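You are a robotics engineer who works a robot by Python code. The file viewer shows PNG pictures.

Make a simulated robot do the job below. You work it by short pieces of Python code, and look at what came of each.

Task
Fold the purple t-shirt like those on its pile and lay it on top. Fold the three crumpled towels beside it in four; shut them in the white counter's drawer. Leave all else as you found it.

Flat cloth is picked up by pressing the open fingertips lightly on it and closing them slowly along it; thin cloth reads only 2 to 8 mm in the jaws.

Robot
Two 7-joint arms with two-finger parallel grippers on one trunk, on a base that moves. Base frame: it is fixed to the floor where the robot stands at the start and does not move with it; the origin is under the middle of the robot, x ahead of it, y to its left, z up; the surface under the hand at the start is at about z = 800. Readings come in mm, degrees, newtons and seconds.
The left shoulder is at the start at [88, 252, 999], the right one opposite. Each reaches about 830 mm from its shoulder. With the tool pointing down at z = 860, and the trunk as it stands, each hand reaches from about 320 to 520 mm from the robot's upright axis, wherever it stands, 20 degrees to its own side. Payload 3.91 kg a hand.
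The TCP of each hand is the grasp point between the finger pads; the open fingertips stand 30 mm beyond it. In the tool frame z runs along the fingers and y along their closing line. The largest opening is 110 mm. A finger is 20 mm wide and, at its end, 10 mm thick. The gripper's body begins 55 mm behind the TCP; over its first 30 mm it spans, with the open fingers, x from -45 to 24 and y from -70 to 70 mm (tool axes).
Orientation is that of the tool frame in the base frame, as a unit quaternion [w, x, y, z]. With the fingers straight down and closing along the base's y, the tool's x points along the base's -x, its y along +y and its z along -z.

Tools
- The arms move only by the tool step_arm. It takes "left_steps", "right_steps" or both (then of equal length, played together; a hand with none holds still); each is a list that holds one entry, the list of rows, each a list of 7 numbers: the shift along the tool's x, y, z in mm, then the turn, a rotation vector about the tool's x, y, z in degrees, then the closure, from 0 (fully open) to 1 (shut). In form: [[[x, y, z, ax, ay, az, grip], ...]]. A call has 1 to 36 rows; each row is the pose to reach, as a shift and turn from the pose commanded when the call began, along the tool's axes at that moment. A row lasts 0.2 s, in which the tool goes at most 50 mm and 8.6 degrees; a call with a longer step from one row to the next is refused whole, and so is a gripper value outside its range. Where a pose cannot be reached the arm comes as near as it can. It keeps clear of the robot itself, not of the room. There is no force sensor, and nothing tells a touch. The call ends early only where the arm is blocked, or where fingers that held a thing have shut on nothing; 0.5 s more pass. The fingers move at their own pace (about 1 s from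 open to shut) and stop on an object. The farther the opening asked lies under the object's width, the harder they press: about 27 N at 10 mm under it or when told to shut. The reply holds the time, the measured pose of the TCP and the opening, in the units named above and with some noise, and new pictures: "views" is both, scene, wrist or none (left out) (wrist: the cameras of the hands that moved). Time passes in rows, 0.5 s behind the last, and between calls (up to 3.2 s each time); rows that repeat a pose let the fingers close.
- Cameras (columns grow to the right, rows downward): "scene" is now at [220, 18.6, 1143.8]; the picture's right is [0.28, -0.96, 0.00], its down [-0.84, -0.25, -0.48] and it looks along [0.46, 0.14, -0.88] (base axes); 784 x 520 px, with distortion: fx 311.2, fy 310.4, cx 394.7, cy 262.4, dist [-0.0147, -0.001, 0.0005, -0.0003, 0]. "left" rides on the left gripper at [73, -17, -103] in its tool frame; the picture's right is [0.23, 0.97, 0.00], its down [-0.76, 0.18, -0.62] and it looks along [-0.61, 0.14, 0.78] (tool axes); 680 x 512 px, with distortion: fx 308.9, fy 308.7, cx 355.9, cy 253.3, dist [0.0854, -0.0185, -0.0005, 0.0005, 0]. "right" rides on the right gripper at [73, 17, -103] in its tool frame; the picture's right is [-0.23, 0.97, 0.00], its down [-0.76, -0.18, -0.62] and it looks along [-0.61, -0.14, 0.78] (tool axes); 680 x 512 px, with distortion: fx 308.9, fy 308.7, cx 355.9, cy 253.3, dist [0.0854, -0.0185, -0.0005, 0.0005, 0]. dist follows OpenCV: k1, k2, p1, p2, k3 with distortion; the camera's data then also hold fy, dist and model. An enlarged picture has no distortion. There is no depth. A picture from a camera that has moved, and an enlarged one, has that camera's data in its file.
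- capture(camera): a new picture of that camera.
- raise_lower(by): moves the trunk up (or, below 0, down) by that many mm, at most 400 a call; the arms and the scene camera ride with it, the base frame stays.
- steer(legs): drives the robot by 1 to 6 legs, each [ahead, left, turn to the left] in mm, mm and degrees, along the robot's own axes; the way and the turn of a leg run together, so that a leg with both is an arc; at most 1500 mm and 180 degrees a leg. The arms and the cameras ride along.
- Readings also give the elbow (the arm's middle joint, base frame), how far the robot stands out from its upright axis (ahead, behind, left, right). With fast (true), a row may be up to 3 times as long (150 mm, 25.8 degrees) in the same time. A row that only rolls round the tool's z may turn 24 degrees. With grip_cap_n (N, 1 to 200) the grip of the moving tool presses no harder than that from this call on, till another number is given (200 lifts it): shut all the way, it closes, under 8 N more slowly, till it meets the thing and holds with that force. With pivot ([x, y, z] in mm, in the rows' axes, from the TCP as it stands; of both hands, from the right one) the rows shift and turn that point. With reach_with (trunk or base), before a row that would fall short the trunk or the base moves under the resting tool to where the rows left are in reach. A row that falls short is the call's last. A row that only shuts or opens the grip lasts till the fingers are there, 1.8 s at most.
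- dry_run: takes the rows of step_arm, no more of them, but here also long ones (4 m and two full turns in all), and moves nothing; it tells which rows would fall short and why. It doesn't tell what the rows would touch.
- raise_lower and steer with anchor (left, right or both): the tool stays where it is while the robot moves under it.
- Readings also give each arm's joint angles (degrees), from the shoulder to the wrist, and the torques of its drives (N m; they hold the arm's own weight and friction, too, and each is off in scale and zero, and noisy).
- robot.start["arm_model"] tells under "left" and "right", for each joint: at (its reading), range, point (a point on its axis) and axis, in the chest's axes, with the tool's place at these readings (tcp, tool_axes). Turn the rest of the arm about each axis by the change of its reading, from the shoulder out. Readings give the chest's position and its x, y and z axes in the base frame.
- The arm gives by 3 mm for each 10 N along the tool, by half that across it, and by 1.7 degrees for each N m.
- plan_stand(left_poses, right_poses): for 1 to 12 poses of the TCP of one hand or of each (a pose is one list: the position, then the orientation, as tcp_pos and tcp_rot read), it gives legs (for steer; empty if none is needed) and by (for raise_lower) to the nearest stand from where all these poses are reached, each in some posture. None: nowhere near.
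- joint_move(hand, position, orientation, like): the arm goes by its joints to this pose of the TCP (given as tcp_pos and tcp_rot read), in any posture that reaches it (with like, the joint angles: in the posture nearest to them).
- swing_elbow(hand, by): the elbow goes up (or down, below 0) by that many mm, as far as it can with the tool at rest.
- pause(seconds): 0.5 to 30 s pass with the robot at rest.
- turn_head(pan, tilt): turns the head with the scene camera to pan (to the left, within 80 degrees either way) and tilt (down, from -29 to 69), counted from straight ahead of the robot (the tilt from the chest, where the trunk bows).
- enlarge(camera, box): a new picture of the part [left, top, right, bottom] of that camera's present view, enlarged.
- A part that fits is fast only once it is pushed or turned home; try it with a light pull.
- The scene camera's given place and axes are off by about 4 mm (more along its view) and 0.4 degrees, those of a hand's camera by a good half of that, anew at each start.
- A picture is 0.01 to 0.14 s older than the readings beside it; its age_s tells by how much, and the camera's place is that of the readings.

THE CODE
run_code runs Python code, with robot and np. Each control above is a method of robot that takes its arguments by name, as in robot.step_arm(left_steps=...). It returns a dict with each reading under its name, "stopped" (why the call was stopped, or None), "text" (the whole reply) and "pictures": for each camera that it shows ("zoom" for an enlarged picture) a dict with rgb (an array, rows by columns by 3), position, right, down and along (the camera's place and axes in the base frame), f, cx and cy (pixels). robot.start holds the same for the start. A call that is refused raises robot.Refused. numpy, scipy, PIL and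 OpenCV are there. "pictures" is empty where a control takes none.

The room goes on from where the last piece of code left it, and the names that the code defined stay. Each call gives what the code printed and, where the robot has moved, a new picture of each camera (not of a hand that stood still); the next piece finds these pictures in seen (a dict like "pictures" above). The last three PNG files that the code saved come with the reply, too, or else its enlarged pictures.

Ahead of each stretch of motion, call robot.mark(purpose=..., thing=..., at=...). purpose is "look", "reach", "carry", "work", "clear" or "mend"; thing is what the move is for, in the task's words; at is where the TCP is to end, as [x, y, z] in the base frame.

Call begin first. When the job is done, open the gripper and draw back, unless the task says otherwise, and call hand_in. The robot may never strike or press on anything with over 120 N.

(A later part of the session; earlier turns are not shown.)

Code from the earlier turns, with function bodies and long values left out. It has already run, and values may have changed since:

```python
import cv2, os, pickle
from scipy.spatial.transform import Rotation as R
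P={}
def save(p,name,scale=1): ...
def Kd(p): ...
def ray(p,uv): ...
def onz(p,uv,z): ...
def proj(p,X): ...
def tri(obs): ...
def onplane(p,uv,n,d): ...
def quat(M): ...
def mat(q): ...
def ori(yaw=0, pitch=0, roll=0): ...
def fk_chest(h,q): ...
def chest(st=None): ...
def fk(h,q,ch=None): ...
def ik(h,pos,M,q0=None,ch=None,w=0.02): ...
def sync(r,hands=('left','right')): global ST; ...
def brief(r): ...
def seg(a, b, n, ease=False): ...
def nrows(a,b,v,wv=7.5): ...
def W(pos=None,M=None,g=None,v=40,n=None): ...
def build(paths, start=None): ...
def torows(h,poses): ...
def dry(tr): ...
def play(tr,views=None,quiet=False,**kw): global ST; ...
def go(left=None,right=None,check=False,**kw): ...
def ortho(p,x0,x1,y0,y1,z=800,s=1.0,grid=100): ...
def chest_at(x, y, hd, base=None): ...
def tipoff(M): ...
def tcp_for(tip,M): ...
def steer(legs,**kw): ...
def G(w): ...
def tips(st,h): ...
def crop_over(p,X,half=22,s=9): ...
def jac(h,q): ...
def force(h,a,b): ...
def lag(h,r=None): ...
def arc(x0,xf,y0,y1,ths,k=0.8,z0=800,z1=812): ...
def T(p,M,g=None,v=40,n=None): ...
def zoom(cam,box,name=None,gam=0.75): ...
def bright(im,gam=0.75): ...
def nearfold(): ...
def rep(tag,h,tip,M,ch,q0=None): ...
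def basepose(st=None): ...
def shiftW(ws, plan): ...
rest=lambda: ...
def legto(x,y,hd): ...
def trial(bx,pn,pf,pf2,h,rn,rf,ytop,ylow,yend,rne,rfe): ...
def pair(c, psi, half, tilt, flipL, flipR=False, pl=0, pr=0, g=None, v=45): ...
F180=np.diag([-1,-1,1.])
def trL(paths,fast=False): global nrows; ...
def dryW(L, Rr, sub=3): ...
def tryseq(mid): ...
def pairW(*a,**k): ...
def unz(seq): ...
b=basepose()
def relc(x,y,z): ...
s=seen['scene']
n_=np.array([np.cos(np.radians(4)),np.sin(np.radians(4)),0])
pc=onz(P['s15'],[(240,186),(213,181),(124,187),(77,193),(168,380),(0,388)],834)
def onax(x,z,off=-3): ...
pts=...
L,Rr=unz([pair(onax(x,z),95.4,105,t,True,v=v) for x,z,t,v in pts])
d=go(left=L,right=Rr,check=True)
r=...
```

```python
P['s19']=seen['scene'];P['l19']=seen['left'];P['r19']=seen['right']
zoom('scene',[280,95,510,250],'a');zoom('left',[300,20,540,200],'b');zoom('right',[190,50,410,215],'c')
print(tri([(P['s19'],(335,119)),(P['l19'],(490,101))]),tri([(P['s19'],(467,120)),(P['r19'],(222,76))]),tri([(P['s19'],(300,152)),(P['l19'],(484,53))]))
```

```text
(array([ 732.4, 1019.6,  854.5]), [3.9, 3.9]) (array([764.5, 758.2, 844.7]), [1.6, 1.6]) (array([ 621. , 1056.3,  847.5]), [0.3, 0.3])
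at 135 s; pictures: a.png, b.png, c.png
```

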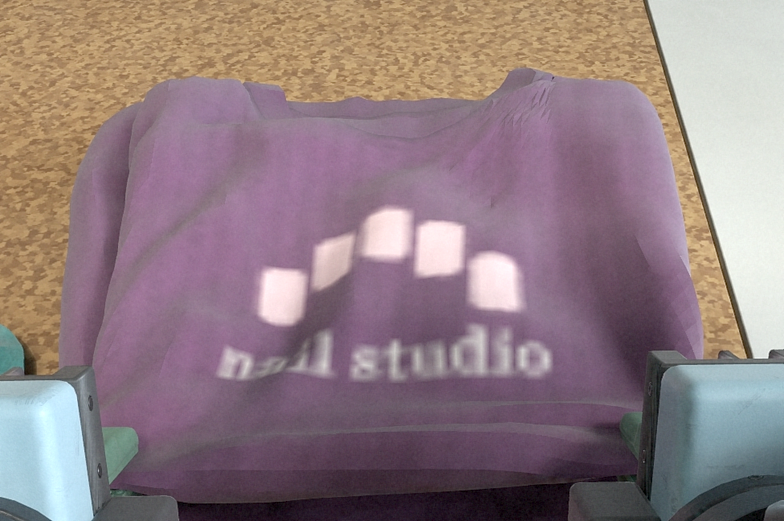

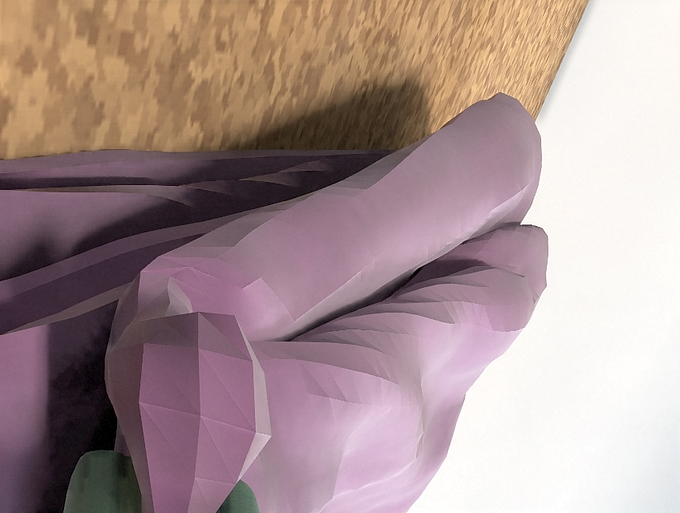

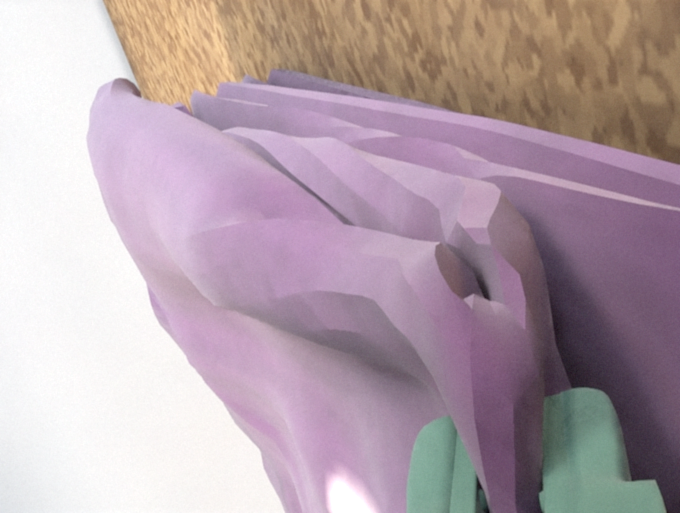

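```python
L,Rr=unz([pair(onax(402,853,-6),95.4,107,62,True,v=9)])
L2,R2=unz([pair(onax(402,853,-6),95.4,107,62,True,g=G(26)),pair(onax(352,868,-6),95.4,112,52,True,v=20),pair(onax(330,930,-6),95.4,150,20,True,g=G(45),v=35)])
L2[0]['n']=3;R2[0]['n']=3
d=go(left=L+L2,right=Rr+R2,check=True)
r=go(left=L,right=Rr,views='both')
save(bright(ortho(r['pictures']['scene'],300,830,660,1130,855,1.4,50),1),'a')
```

```text
15 rows; dry: left hand would fall short: row 8, 9, 10, 11, 12, 13, 14 (row 8: joint 4 at its end (1 is at the shoulder); short by 13.0 mm and 2.0 degrees; another posture of the arm reaches the last pose; with reach_with the robot looks for a place from which the rows are in reach)
right hand would fall short: row 8, 9, 10, 11, 12, 13, 14 (row 8: joint 4 at its end (1 is at the shoulder); short by 15.0 mm and 3.0 degrees; another posture of the arm reaches the last pose; with reach_with the robot looks for a place from which the rows are in reach)
t 139.2 stopped: None base [-83.4, 823.0, 5.7] chest [-10.7, 829.6, 1014.0]
  left [371.3, 971.3, 865.0] w 7.1 q [122.7, 31.5, -99.1, 143.2, 21.1, -107.0, 14.8] el [265.1, 1258.0, 983.0] tq [12.95, 0.65, 6.68, 0.55, -0.78, -0.69, 0.04]
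  right [390.9, 758.5, 864.7] w 7.3 q [124.8, 31.7, -101.0, 143.6, 22.2, -106.4, 16.8] el [339.9, 459.1, 992.8] tq [15.87, 2.2, 6.21, -0.86, -0.84, -1.35, -0.06]
at 139 s; pictures: scene, right, left, a.png
```

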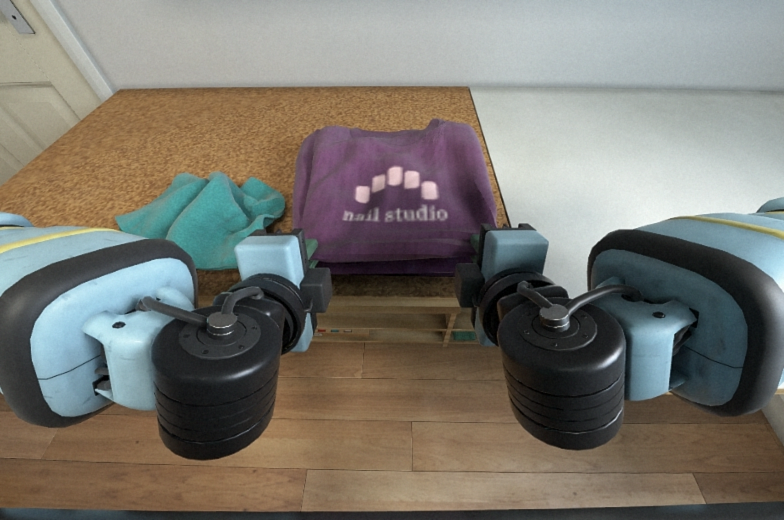

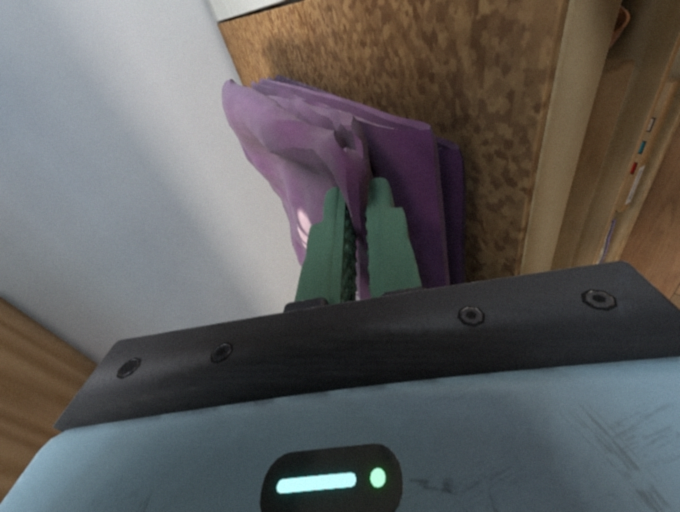

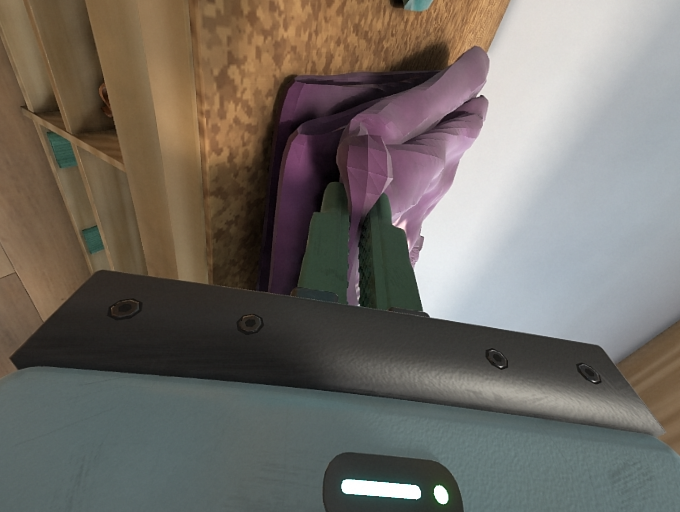

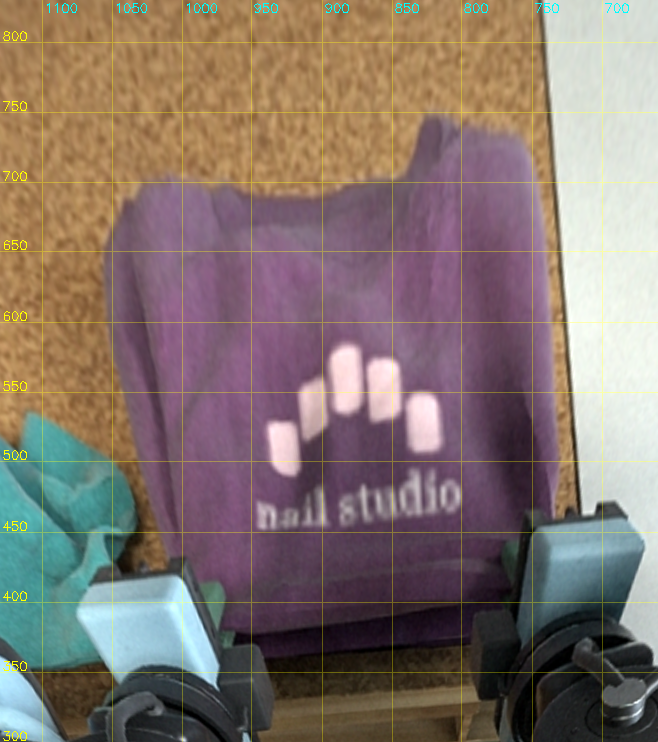

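```python
robot.mark(purpose='clear',thing='folded t-shirt on its pile',at=[335,870,950])
L2,R2=unz([pair(onax(402,853,-6),95.4,107,62,True,g=G(26)),pair(onax(385,856,-6),95.4,112,50,True,v=20),pair(onax(358,866,-6),95.4,120,36,True,v=20),pair(onax(335,930,-6),95.4,160,10,True,g=G(45),v=35)])
L2[0]['n']=3;R2[0]['n']=3
d=go(left=L2,right=R2,check=True)
if 'every row' in d['text']:
    r=go(left=L2,right=R2,views='both');P['s20']=r['pictures']['scene']
    save(bright(ortho(P['s20'],300,830,660,1130,855,1.4,50),1),'a');zoom('scene',[270,100,530,300],'b')
```

```text
11 rows; dry: every row is in reach
t 142.8 stopped: None base [-83.4, 823.0, 5.7] chest [-11.2, 829.6, 1015.5]
  left [314.9, 1019.4, 953.4] w 45.0 q [137.2, 42.6, -75.3, 127.7, 100.9, -101.6, -3.6] el [219.0, 1309.1, 1064.9] tq [14.03, -0.54, 7.42, -2.48, -0.23, 0.02, 0.02]
  right [346.2, 700.7, 953.4] w 45.4 q [137.3, 43.2, -75.4, 127.6, 101.0, -101.7, -4.2] el [302.9, 399.0, 1064.9] tq [15.25, 0.36, 7.14, -3.33, -0.34, -0.53, -0.07]
at 143 s; pictures: scene, right, left, a.png, b.png
```

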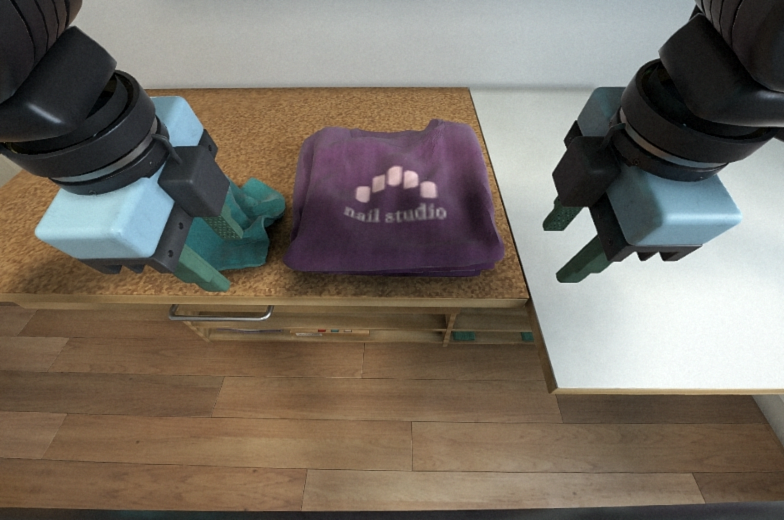

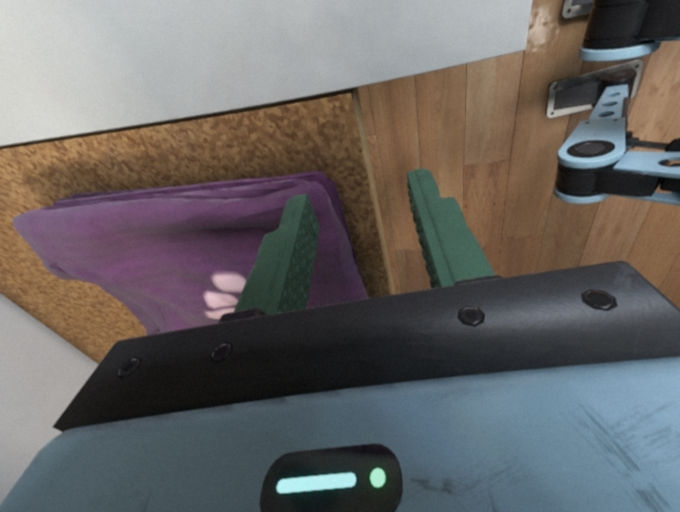

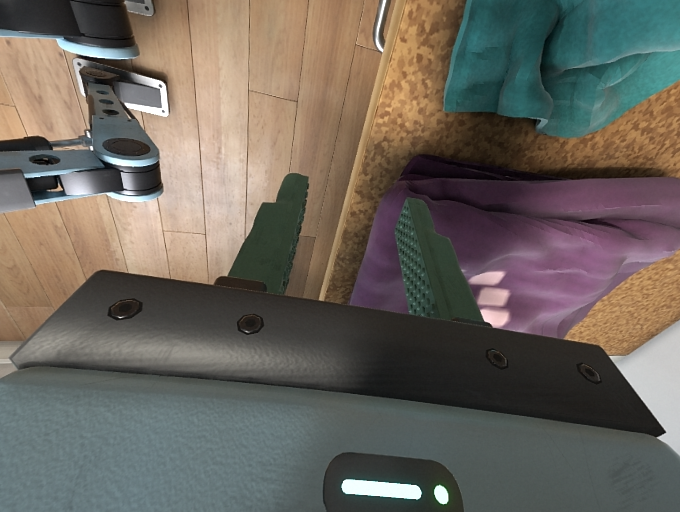

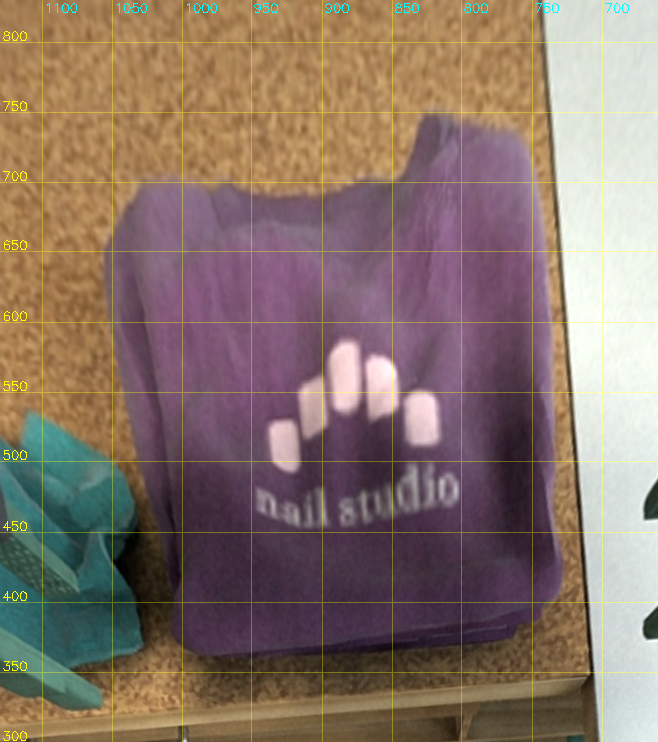

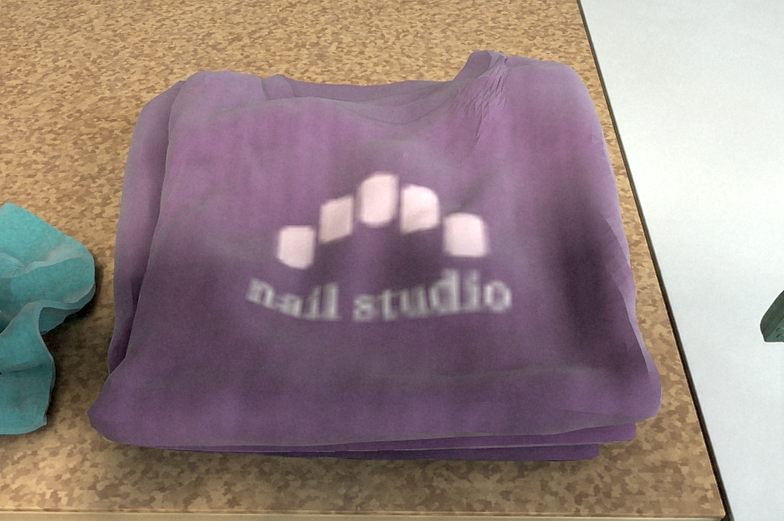

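```python
P['l20']=seen['left']
r=robot.capture(camera='left')
zoom('left',[420,0,680,195],'a')
save(bright(cv2.resize(P['s18']['rgb'][150:290,95:305],None,fx=6,fy=6,interpolation=cv2.INTER_CUBIC)),'b')
save(bright(cv2.resize(P['s5']['rgb'][190:250,290:380],None,fx=8,fy=8,interpolation=cv2.INTER_CUBIC)),'c')
```

```text
at 143 s; pictures: a.png, b.png, c.png
```

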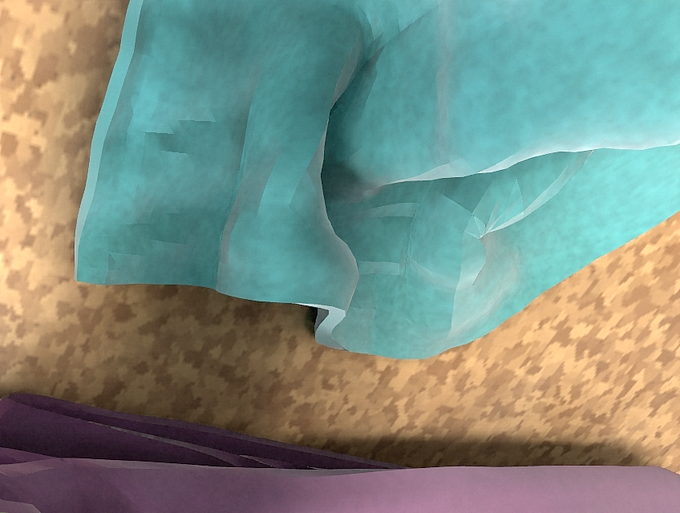

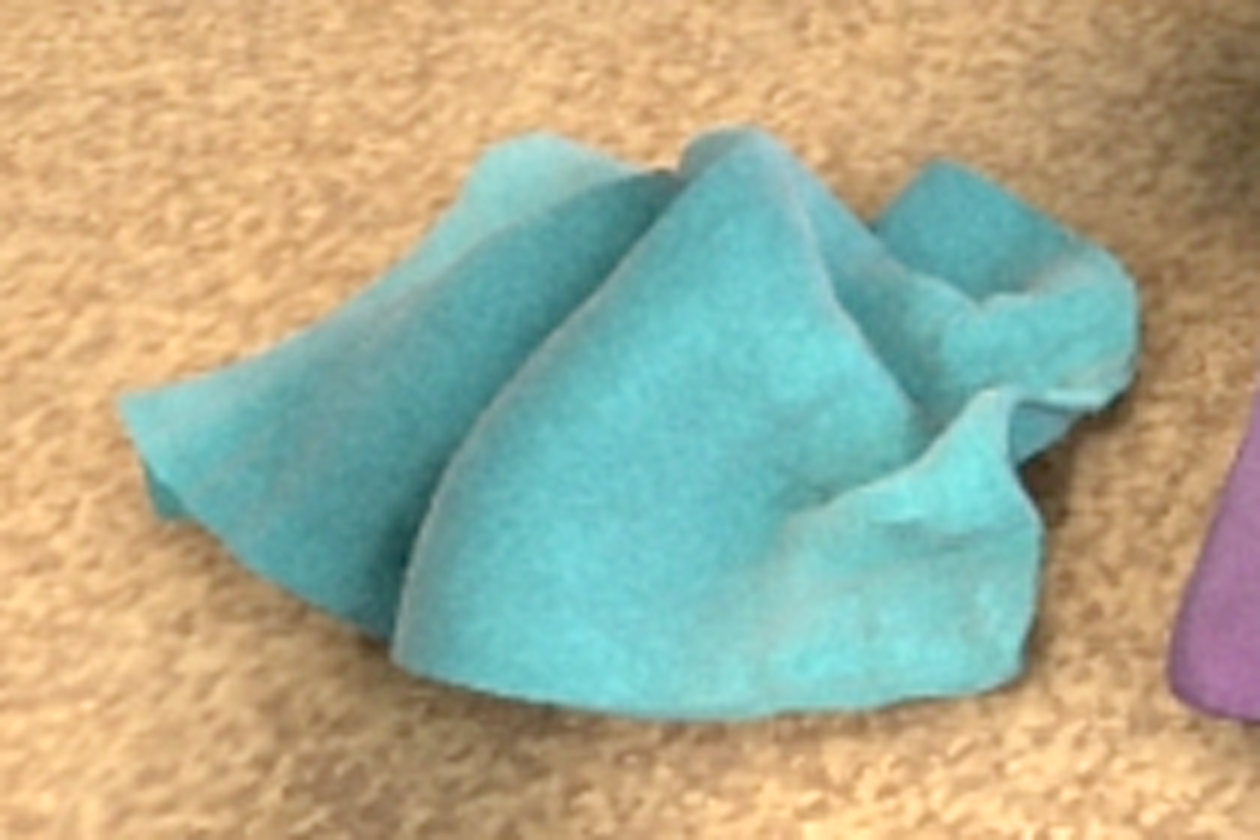

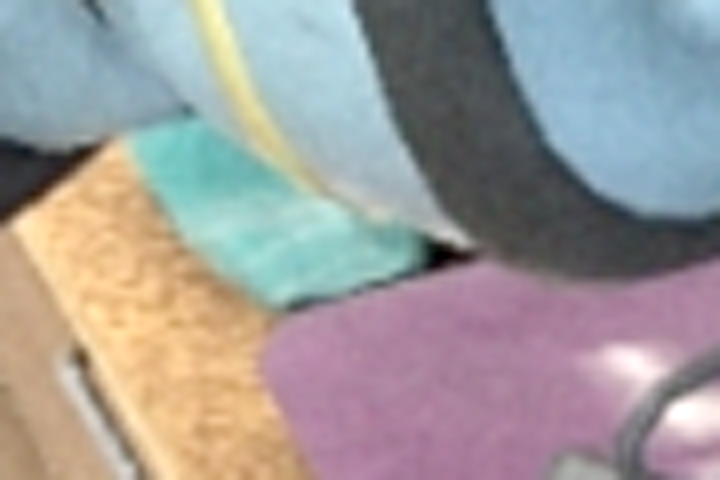

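```python
robot.mark(purpose='reach',thing='teal towel',at=[410,1070,950])
r=steer([legto(10,1140,5)]);P['s21']=r['pictures']['scene']
P['l21']=robot.capture(camera='left')['pictures']['left'];P['r21']=robot.capture(camera='right')['pictures']['right']
P['z21']=zoom('scene',[270,170,530,350],'a')
```

```text
t 146.2 stopped: None base [15.5, 1135.0, 4.7] chest [84.8, 1142.5, 1015.6]
  left [413.5, 1328.4, 953.7] w 45.0 q [137.2, 42.6, -75.3, 127.7, 100.9, -101.6, -3.6] el [321.0, 1620.0, 1064.9] tq [13.52, -1.14, 7.32, -2.67, -0.29, -0.02, 0.02]
  right [440.6, 1009.3, 953.7] w 45.4 q [137.3, 43.2, -75.3, 127.6, 101.0, -101.7, -4.1] el [394.0, 708.0, 1064.8] tq [15.21, 1.4, 7.48, -3.54, -0.35, -0.5, -0.02]
at 146 s; pictures: scene, right, left, a.png
```

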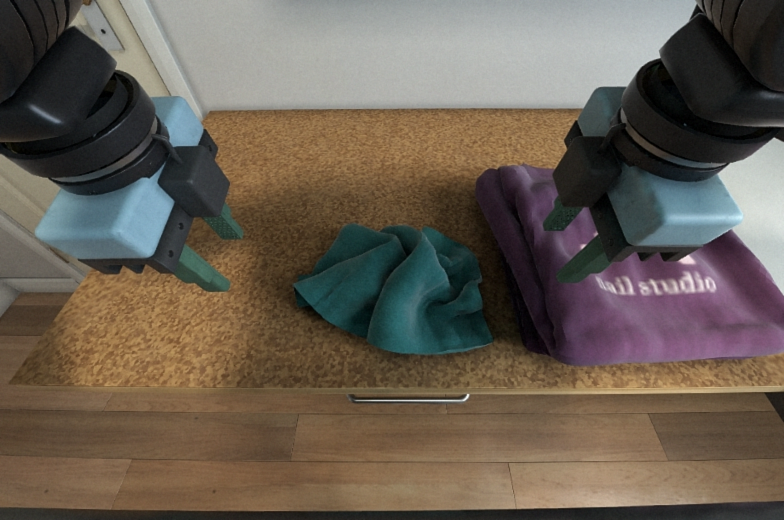

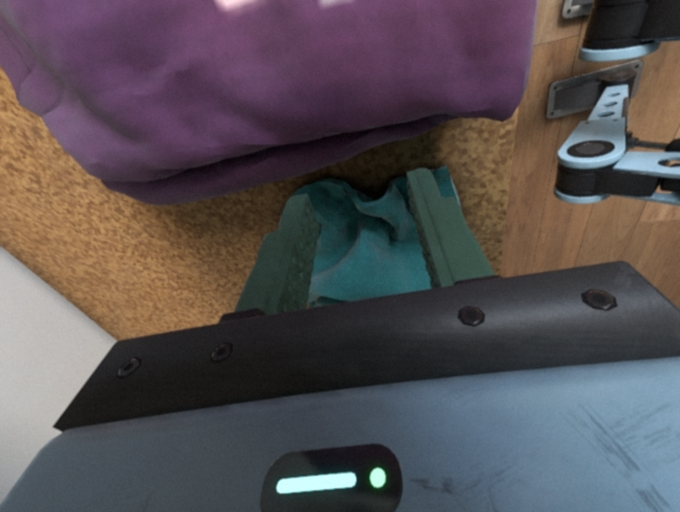

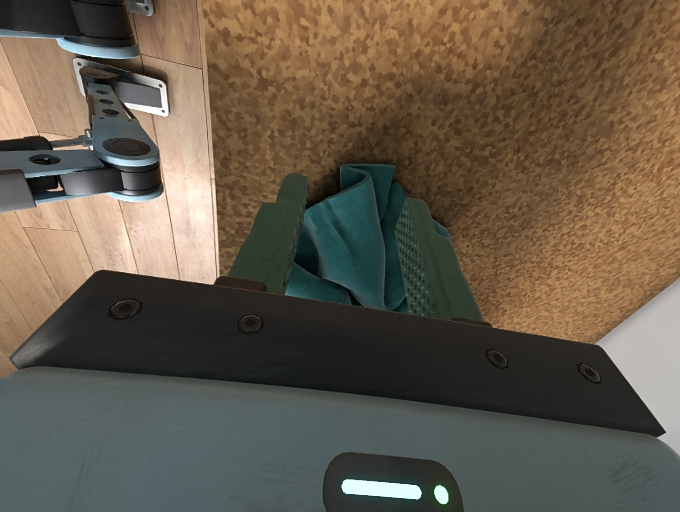

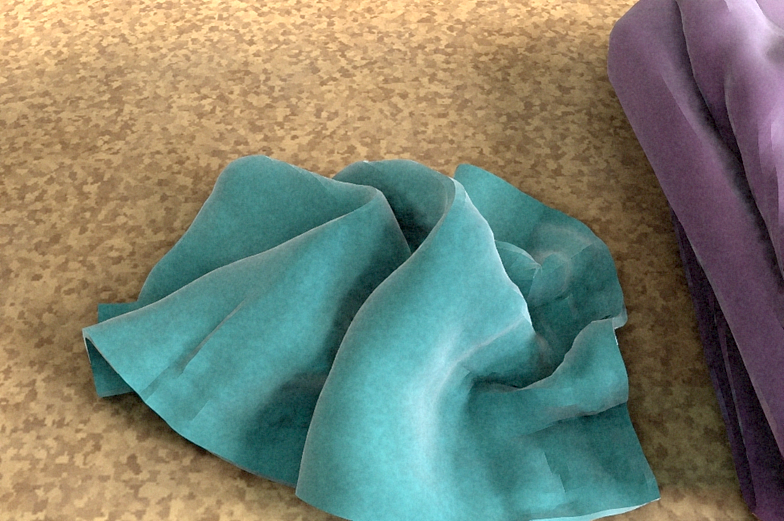

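```python
P['z21l']=zoom('left',[280,140,470,310],'a');P['z21r']=zoom('right',[280,150,480,300],'b');P['z21s']=zoom('scene',[285,245,400,345],'c')
print(tri([(P['s21'],(493,341)),(P['s18'],(265,261)),(P['l20'],(449,108))]))
print(tri([(P['z21'],(99,305)),(P['l21'],(396,165))]),tri([(P['z21'],(97,397)),(P['l21'],(340,165))]),tri([(P['z21'],(460,165)),(P['s18'],(251,177))]))
```

```text
(array([ 405.5, 1053. ,  811.4]), [1.7, 1.8, 1.2])
(array([ 483.3, 1309. ,  809.7]), [0.1, 0.1]) (array([ 435.9, 1297.1,  807.2]), [0.6, 0.6]) (array([ 580. , 1138.7,  819.7]), [1.1, 1.1])
at 146 s; pictures: a.png, b.png, c.png
```

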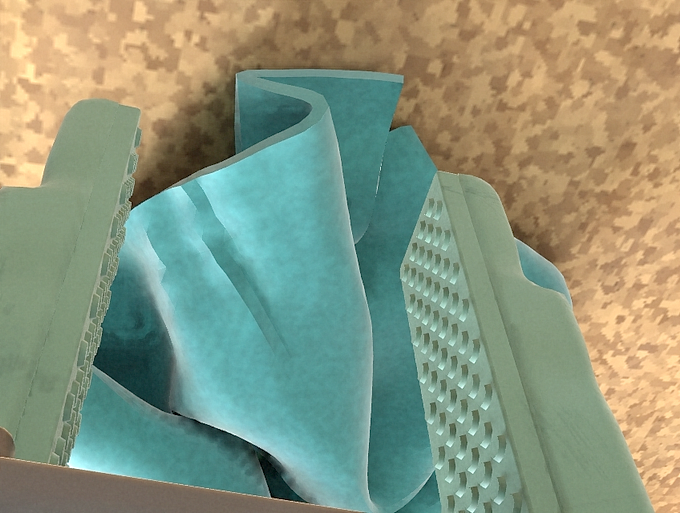

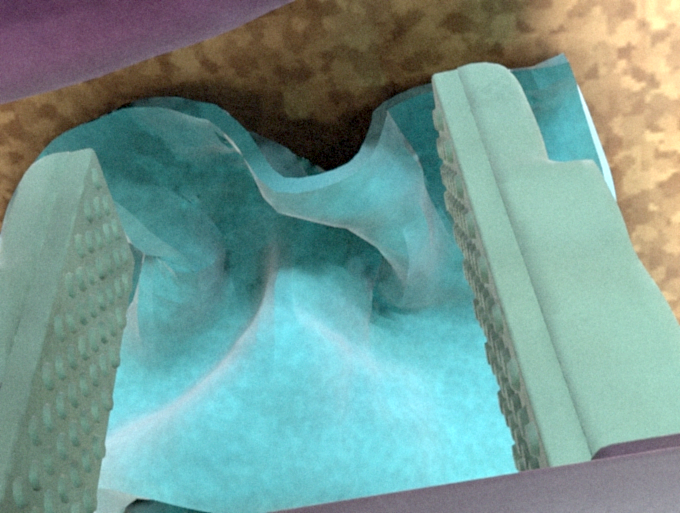

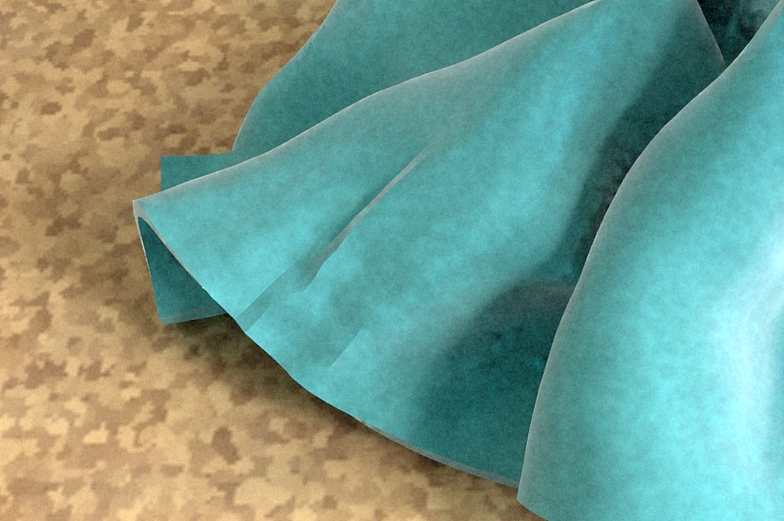

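```python
MA=ori(92,0);MC=ori(-168,0)
L=[T([476,1303,880],MC,G(38),v=30)];Rr=[T([412,1070,880],MA,G(42),v=30)]
tr=trL({'left':L,'right':Rr},fast=True);d=dry(tr)
if 'every row' in d['text']:
    r=play(tr,fast=True,views='both');P['l22']=r['pictures']['left'];P['r22']=r['pictures']['right']
    save(bright(np.hstack([ortho(P['l22'],400,580,1220,1380,806,4,20),ortho(P['r22'],340,520,1000,1160,806,4,20)]),0.8),'a')
```

```text
4 rows; dry: every row is in reach
t 147.5 stopped: None base [15.6, 1135.2, 4.7] chest [85.1, 1142.9, 1015.5]
  left [476.7, 1304.0, 909.5] w 38.0 q [130.8, 34.1, -79.6, 109.5, 99.2, -101.1, -96.1] el [357.3, 1581.1, 1036.0] tq [16.44, 0.67, 8.89, -1.16, -0.2, 0.13, -0.03]
  right [412.3, 1070.4, 909.9] w 42.4 q [132.7, 32.1, -79.1, 124.2, 103.6, -98.5, 6.5] el [428.1, 766.1, 1047.0] tq [16.89, 0.77, 7.41, -2.94, -0.26, -0.63, -0.05]
at 147 s; pictures: scene, right, left, a.png
```

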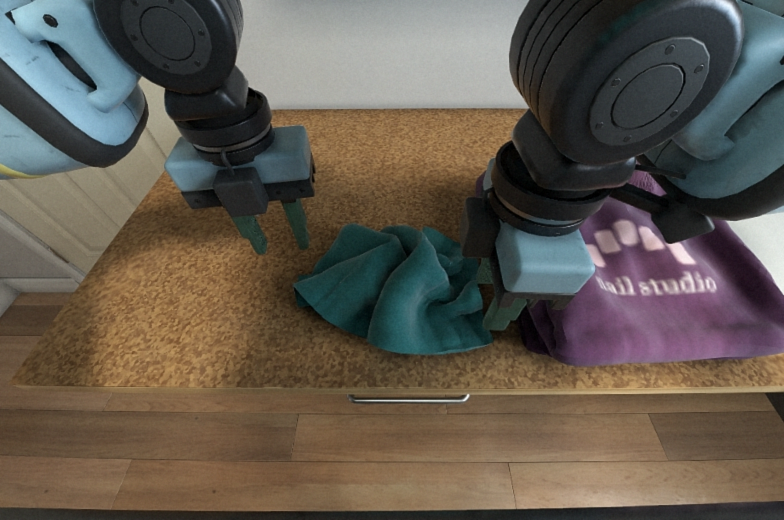

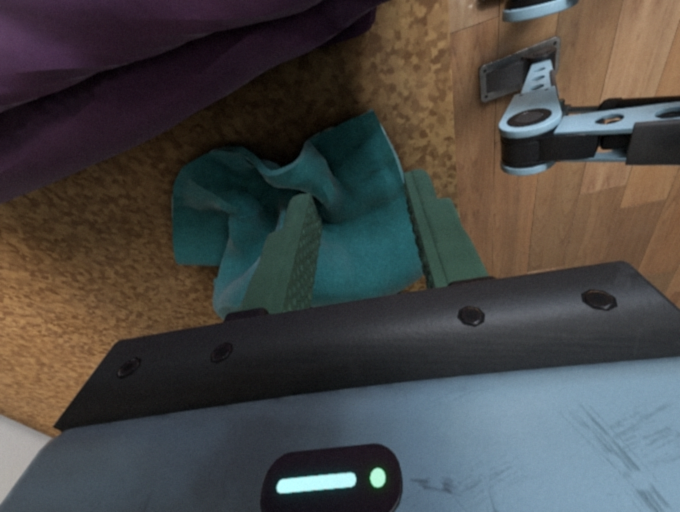

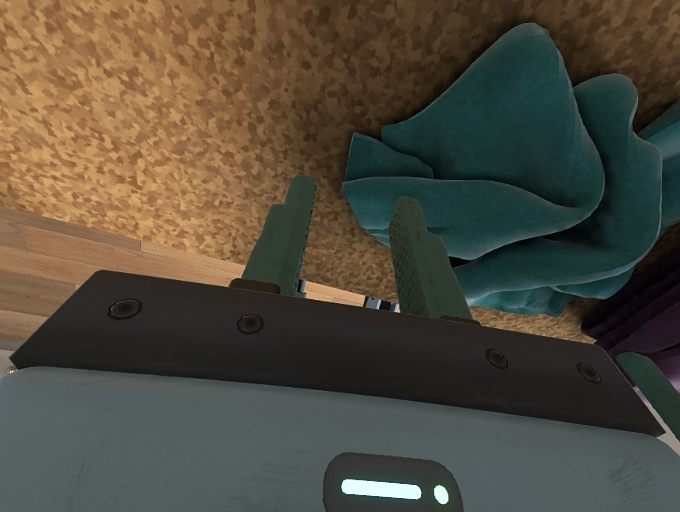

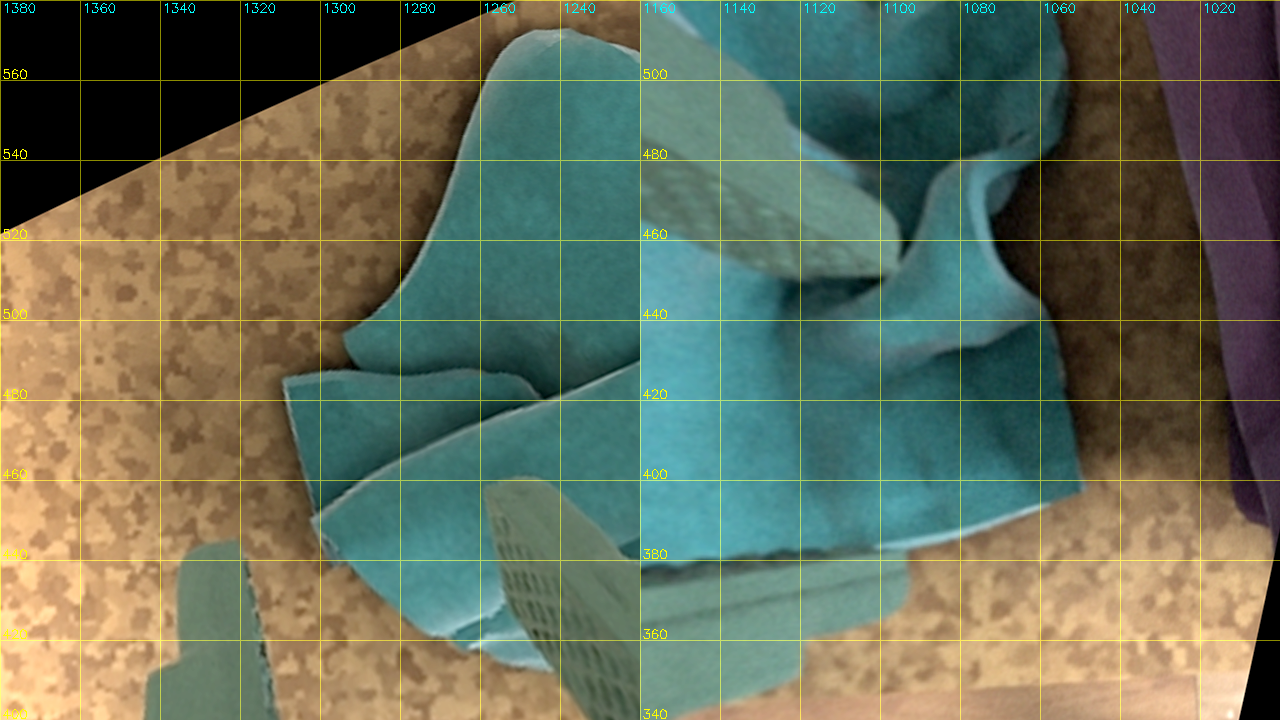

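```python
MA=ori(103,0,-3);MC=ori(-166,30,0)
ua=np.array([np.cos(np.radians(-166)),np.sin(np.radians(-166)),0])
tipC=np.array([480,1298,798.]);tipA=np.array([404,1067,798.])
L=[T(tipC-ua*32+[0,0,55],MC,G(36),v=25),T(tipC-ua*10+[0,0,16],MC,v=20),T(tipC,MC,v=12)]
Rr=[T(tipA+[0,0,50],MA,G(40),v=25),T(tipA+[0,0,16],MA,v=20),T(tipA,MA,v=12)]
d=go(left=L,right=Rr,check=True)
if 'every row' in d['text']:
    r=go(left=L,right=Rr,views='wrist');print(lag('left'),lag('right'))
    for h in('left','right'): print(tips(r,h)[:,:,2].min(1).round(1))
```

```text
10 rows; dry: every row is in reach
t 150.0 stopped: None base [15.6, 1135.2, 4.7] chest [85.0, 1143.2, 1015.7]
  left [487.7, 1300.7, 831.8] w 37.8 q [123.8, 29.1, -88.9, 87.7, 116.7, -100.5, -109.3] el [374.0, 1556.0, 996.2] tq [14.09, -0.4, 6.16, 1.34, 0.41, -0.16, 0.02]
  right [402.5, 1067.5, 830.3] w 39.4 q [124.1, 33.5, -85.4, 131.0, 88.5, -93.6, -1.0] el [428.0, 759.0, 999.0] tq [14.79, 1.88, 6.16, -1.39, -0.3, -0.45, 0.03]
(array([1.5, 1.2, 2.8]), array([-0.4, -0.3,  0.3])) (array([0. , 0.9, 2.3]), array([ 0. , -0.3,  0. ]))
[800.6 801. ]
[801.5 798.7]
at 150 s; pictures: scene, right, left
```

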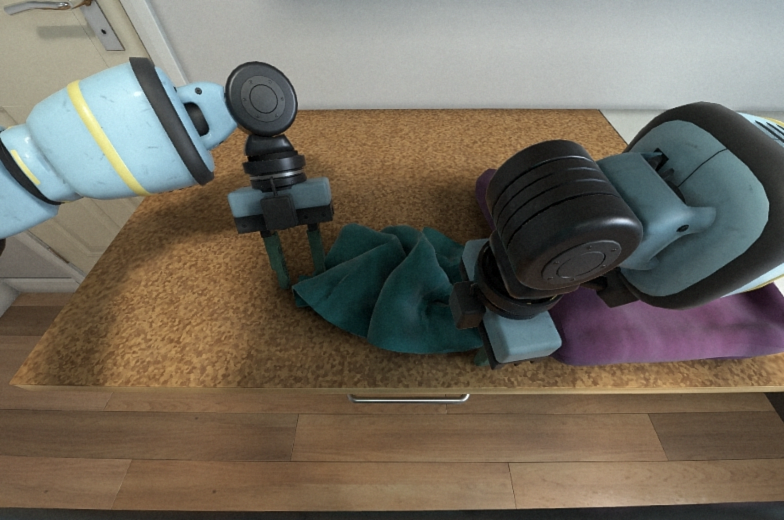

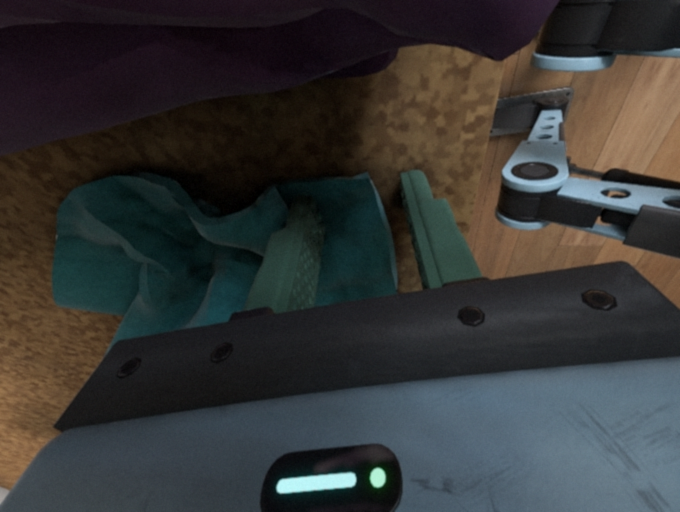

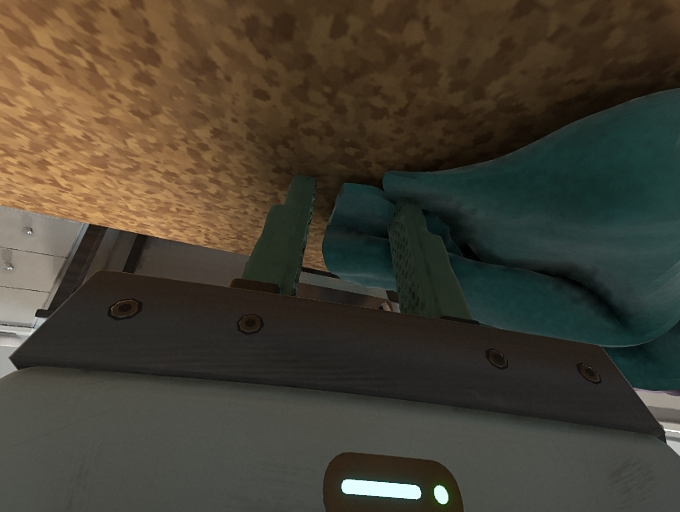

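```python
robot.mark(purpose='work',thing='teal towel, spread it',at=[430,1250,1100])
r=go(left=[T(tipC+[1,-5,0],MC,1.0,n=6),W(n=2)],right=[T(tipA+[6,1,0],MA,1.0,n=6),W(n=2)])
L=[T([478,1330,850],ori(-145,28),v=30),T([440,1420,960],ori(-105,26),v=35),T([425,1450,1050],ori(-85,25),v=35)]
Rr=[T([412,1075,850],ori(100,3),v=30),T([440,1085,960],ori(96,8)),T([457,1085,1050],ori(95,10))]
d=go(left=L,right=Rr,check=True)
if 'every row' in d['text'] and r['left_width']>1.5 and r['right_width']>1.5:
    r=go(left=L,right=Rr,views='both')
```

```text
t 151.7 stopped: None base [15.5, 1135.2, 4.7] chest [83.9, 1143.4, 1015.9]
  left [486.8, 1297.4, 832.4] w 8.6 q [123.8, 28.2, -88.8, 87.1, 116.8, -101.2, -109.0] el [376.0, 1551.0, 995.0] tq [14.82, -1.95, 6.18, 0.47, -0.06, 1.06, 0.0]
  right [406.9, 1069.4, 831.8] w 4.6 q [124.2, 33.4, -85.2, 130.1, 88.4, -93.6, -1.8] el [428.0, 759.9, 1000.0] tq [14.18, 2.92, 5.03, -2.62, -0.84, -1.18, -0.11]
12 rows; dry: every row is in reach
t 154.7 stopped: None base [15.6, 1135.2, 4.7] chest [85.5, 1142.9, 1015.8]
  left [425.3, 1454.0, 1081.0] w 2.4 q [154.0, 63.6, -80.9, 103.9, 130.1, -100.0, -36.4] el [208.1, 1692.0, 1091.0] tq [11.28, -4.98, 7.47, -2.64, 0.1, 0.42, -0.01]
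  right [456.6, 1090.4, 1081.7] w 4.4 q [147.9, 28.0, -70.7, 99.7, 118.4, -104.4, -9.0] el [412.1, 785.9, 1131.0] tq [16.84, 1.49, 7.73, -3.37, -0.26, -0.3, 0.03]
at 155 s; pictures: scene, right, left
```

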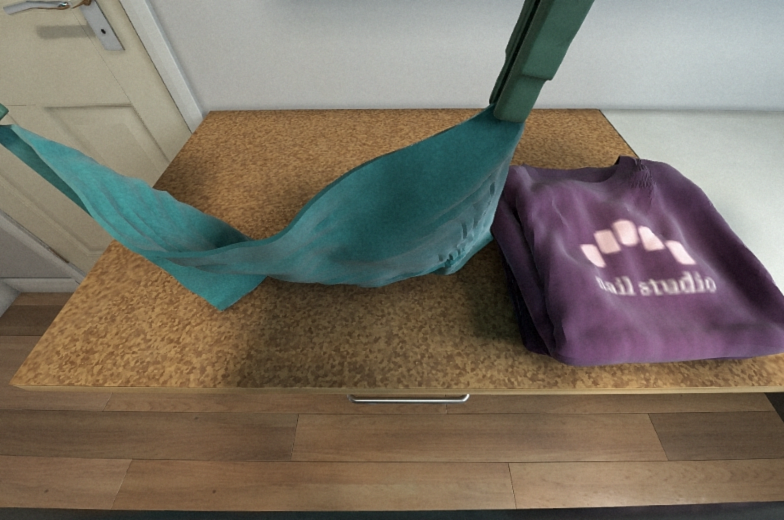

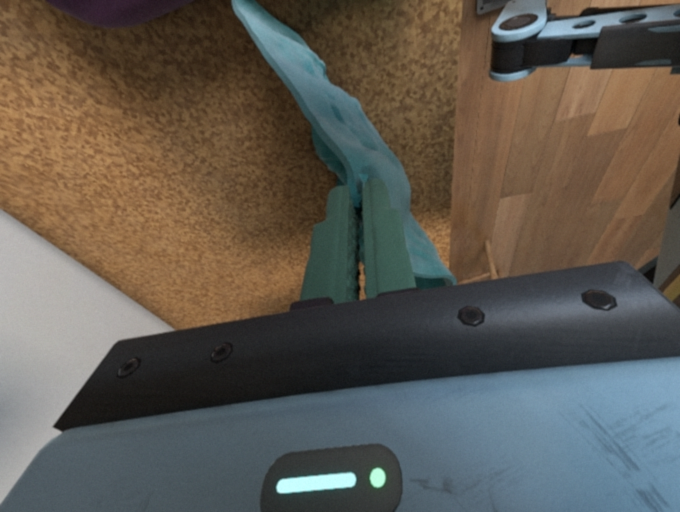

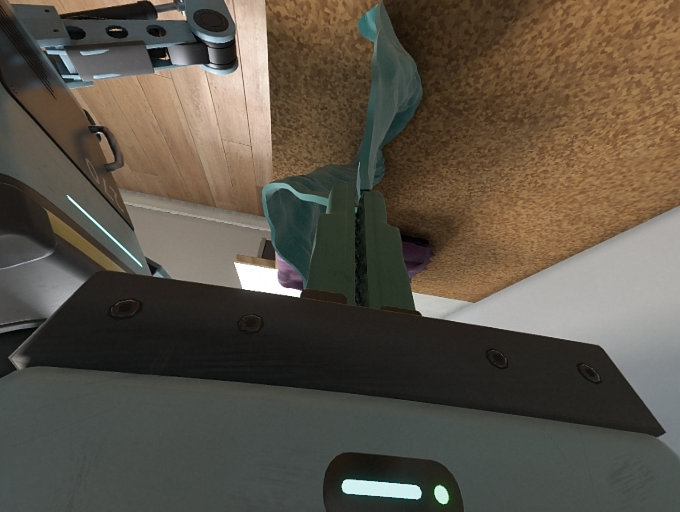

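```python
s=seen['scene'];l=seen['left'];rr=seen['right'];P['s23'],P['l23'],P['r23']=s,l,rr
zoom('left',[280,130,420,235],'a');zoom('right',[290,130,430,235],'b')
def curve3d(pa,ptsa,pb,ptsb):
    # intersect rays of curve a with the cone of curve b
    pb_=np.array(ptsb,float);t=np.linspace(0,len(pb_)-1,200);cb=np.c_[np.interp(t,range(len(pb_)),pb_[:,0]),np.interp(t,range(len(pb_)),pb_[:,1])]
    out=[]
    for uv in ptsa:
        v=ray(pa,uv)[0];ds=np.arange(60,900,2.);X=pa['position']+ds[:,None]*v;q,z=proj(pb,X)
        e=np.linalg.norm(q[:,None]-cb[None],axis=2).min(1);e[z<20]=999;i=e.argmin();out.append(np.r_[X[i],e[i]])
    return np.array(out).round(1)
c=curve3d(s,[(15,126),(70,150),(150,185),(210,218),(245,240),(275,235),(310,195),(350,168),(420,140),(490,108)],l,[(330,198),(300,190),(272,184),(265,200),(270,230),(280,255),(300,285)])
print(c)
print(onz(s,[(222,310),(492,240)],805))
```

```text
[[3.9920e+02 1.3920e+03 1.0698e+03 1.2000e+00]
 [3.9610e+02 1.3652e+03 1.0567e+03 8.0000e-01]
 [3.9320e+02 1.3259e+03 1.0347e+03 3.0000e-01]
 [4.2540e+02 1.3297e+03 9.7410e+02 1.0000e-01]
 [3.8350e+02 1.2733e+03 9.9710e+02 3.0000e-01]
 [3.8930e+02 1.2532e+03 9.9780e+02 4.0000e-01]
 [4.1350e+02 1.2300e+03 1.0156e+03 9.0000e-01]
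 [4.3160e+02 1.2031e+03 1.0269e+03 1.0300e+01]
 [4.5050e+02 1.1545e+03 1.0399e+03 3.4000e+01]
 [4.6570e+02 1.1077e+03 1.0574e+03 5.5200e+01]]
[[ 424.7 1395.4  805. ]
 [ 576.7 1032.9  805. ]]
at 156 s; pictures: a.png, b.png
```

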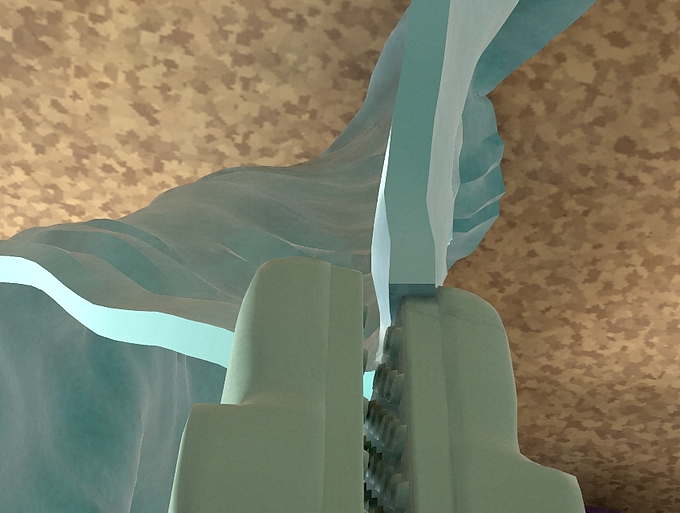

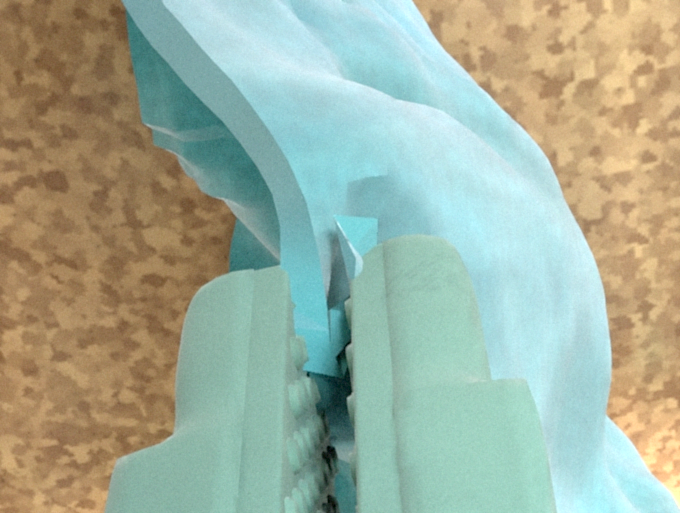

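```python
def pairT(c,psi,half,tilt,flipL,pl,pr,g=None,v=35,n=None,dz=0):
    # like pair, but c is the mid point of the very tips
    u=np.array([np.cos(np.radians(psi)),np.sin(np.radians(psi)),0]);Rt=R.from_rotvec(-u*np.radians(tilt)).as_matrix()
    ML=Rt@ori(psi,pl);MR=Rt@ori(psi,pr)
    if flipL: ML=ML@F180
    c=np.array(c,float)
    return W(c+half*u-28*ML[:,2],ML,g,v,n),W(c-half*u-28*MR[:,2],MR,g,v,n)
L,Rr=unz([pairT([465,1255,1130],95,192,20,True,-25,10,v=25),pairT([500,1225,1205],95,200,45,True,-25,10,v=25)])
d=go(left=L,right=Rr,check=True)
if 'every row' in d['text']:
    r=go(left=L,right=Rr,views='both')
```

```text
8 rows; dry: every row is in reach
t 157.8 stopped: None base [15.6, 1135.2, 4.7] chest [85.4, 1143.2, 1015.4]
  left [464.0, 1435.4, 1223.1] w 2.4 q [153.6, 57.6, -58.0, 104.5, 103.0, -91.2, -43.3] el [227.2, 1675.8, 1111.9] tq [10.59, -3.68, 5.43, -2.62, -0.53, 0.94, 0.01]
  right [498.1, 1019.7, 1225.0] w 4.2 q [161.2, 38.5, -65.3, 104.8, 91.9, -100.9, -24.7] el [355.0, 726.0, 1175.9] tq [14.48, -1.19, 5.73, -5.07, -0.8, -0.2, -0.01]
at 158 s; pictures: scene, right, left
```

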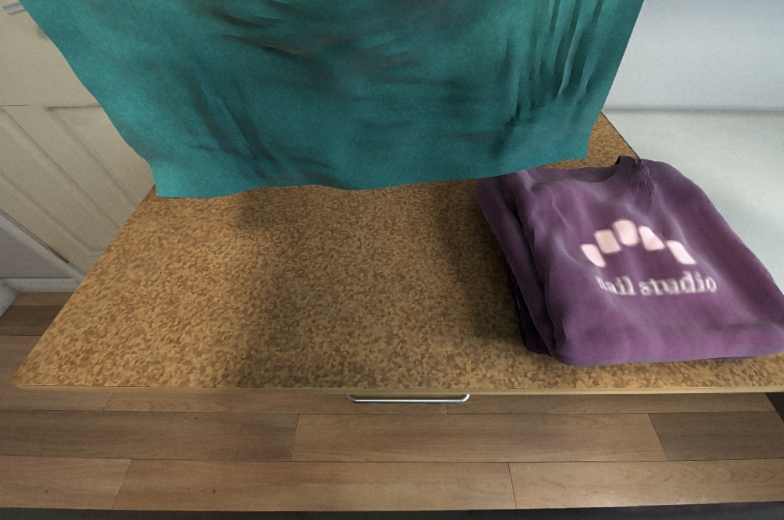

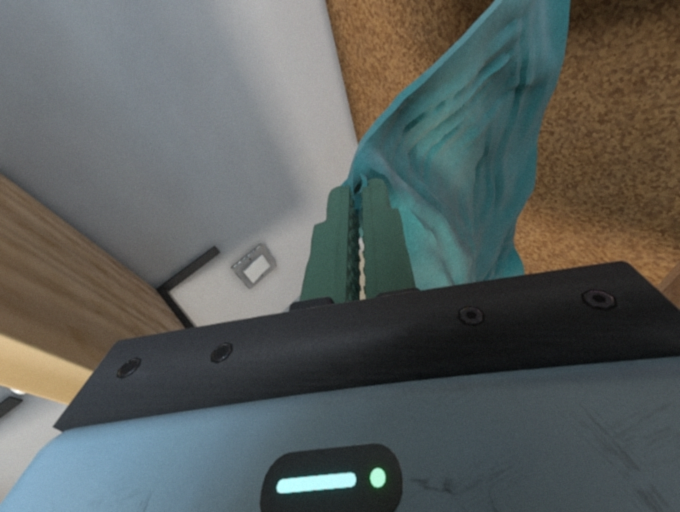

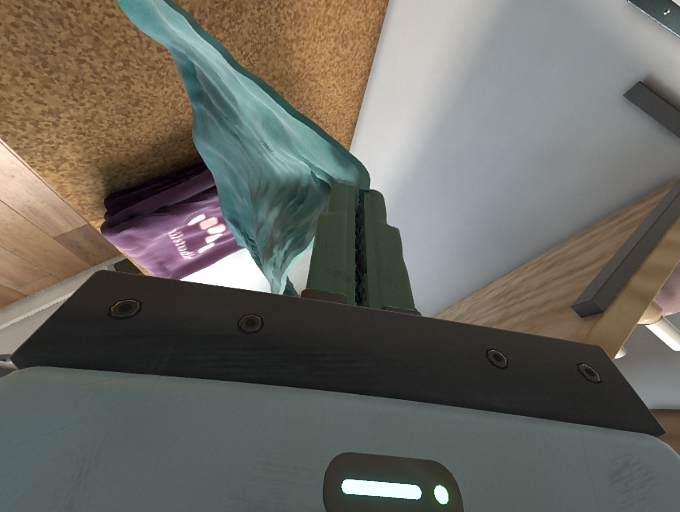

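```python
s=seen['scene'];l=seen['left'];rr=seen['right']
n_=np.array([np.cos(np.radians(5)),np.sin(np.radians(5)),0]);d0=np.array([500,1225,0])@n_
for dd in (-10,10,30): print(onplane(s,[(158,195),(370,189),(588,156)],n_,d0+dd))
print(tri([(s,(158,195)),(l,(127,18))]),tri([(s,(588,156)),(l,(277,294))]),tri([(s,(158,195)),(rr,(523,268))]))
print(robot.plan_stand(left_poses=[[560,640,850]+quat(ori(-85,0))],right_poses=[[590,220,850]+quat(ori(95,0))])['text'])
```

```text
[[ 473.1 1417.7  953.7]
 [ 492.  1201.2  959.4]
 [ 509.6 1000.   997. ]]
[[ 491.4 1438.6  937.2]
 [ 511.8 1204.8  943.3]
 [ 530.8  987.5  983.9]]
[[ 509.6 1459.5  920.7]
 [ 531.6 1208.4  927.3]
 [ 552.   975.   970.9]]
(array([ 460.4, 1386.6,  979.9]), [12.5, 12.5]) (array([ 511.4, 1005.8, 1055.2]), [51.1, 51.1]) (array([ 485. , 1417.6,  924.1]), [23.3, 23.3])
legs: [[150.0, -300.0, 0.0], [0.0, 0.0, -15.0]]
by: 0.0
at 161 s; pictures: scene
```

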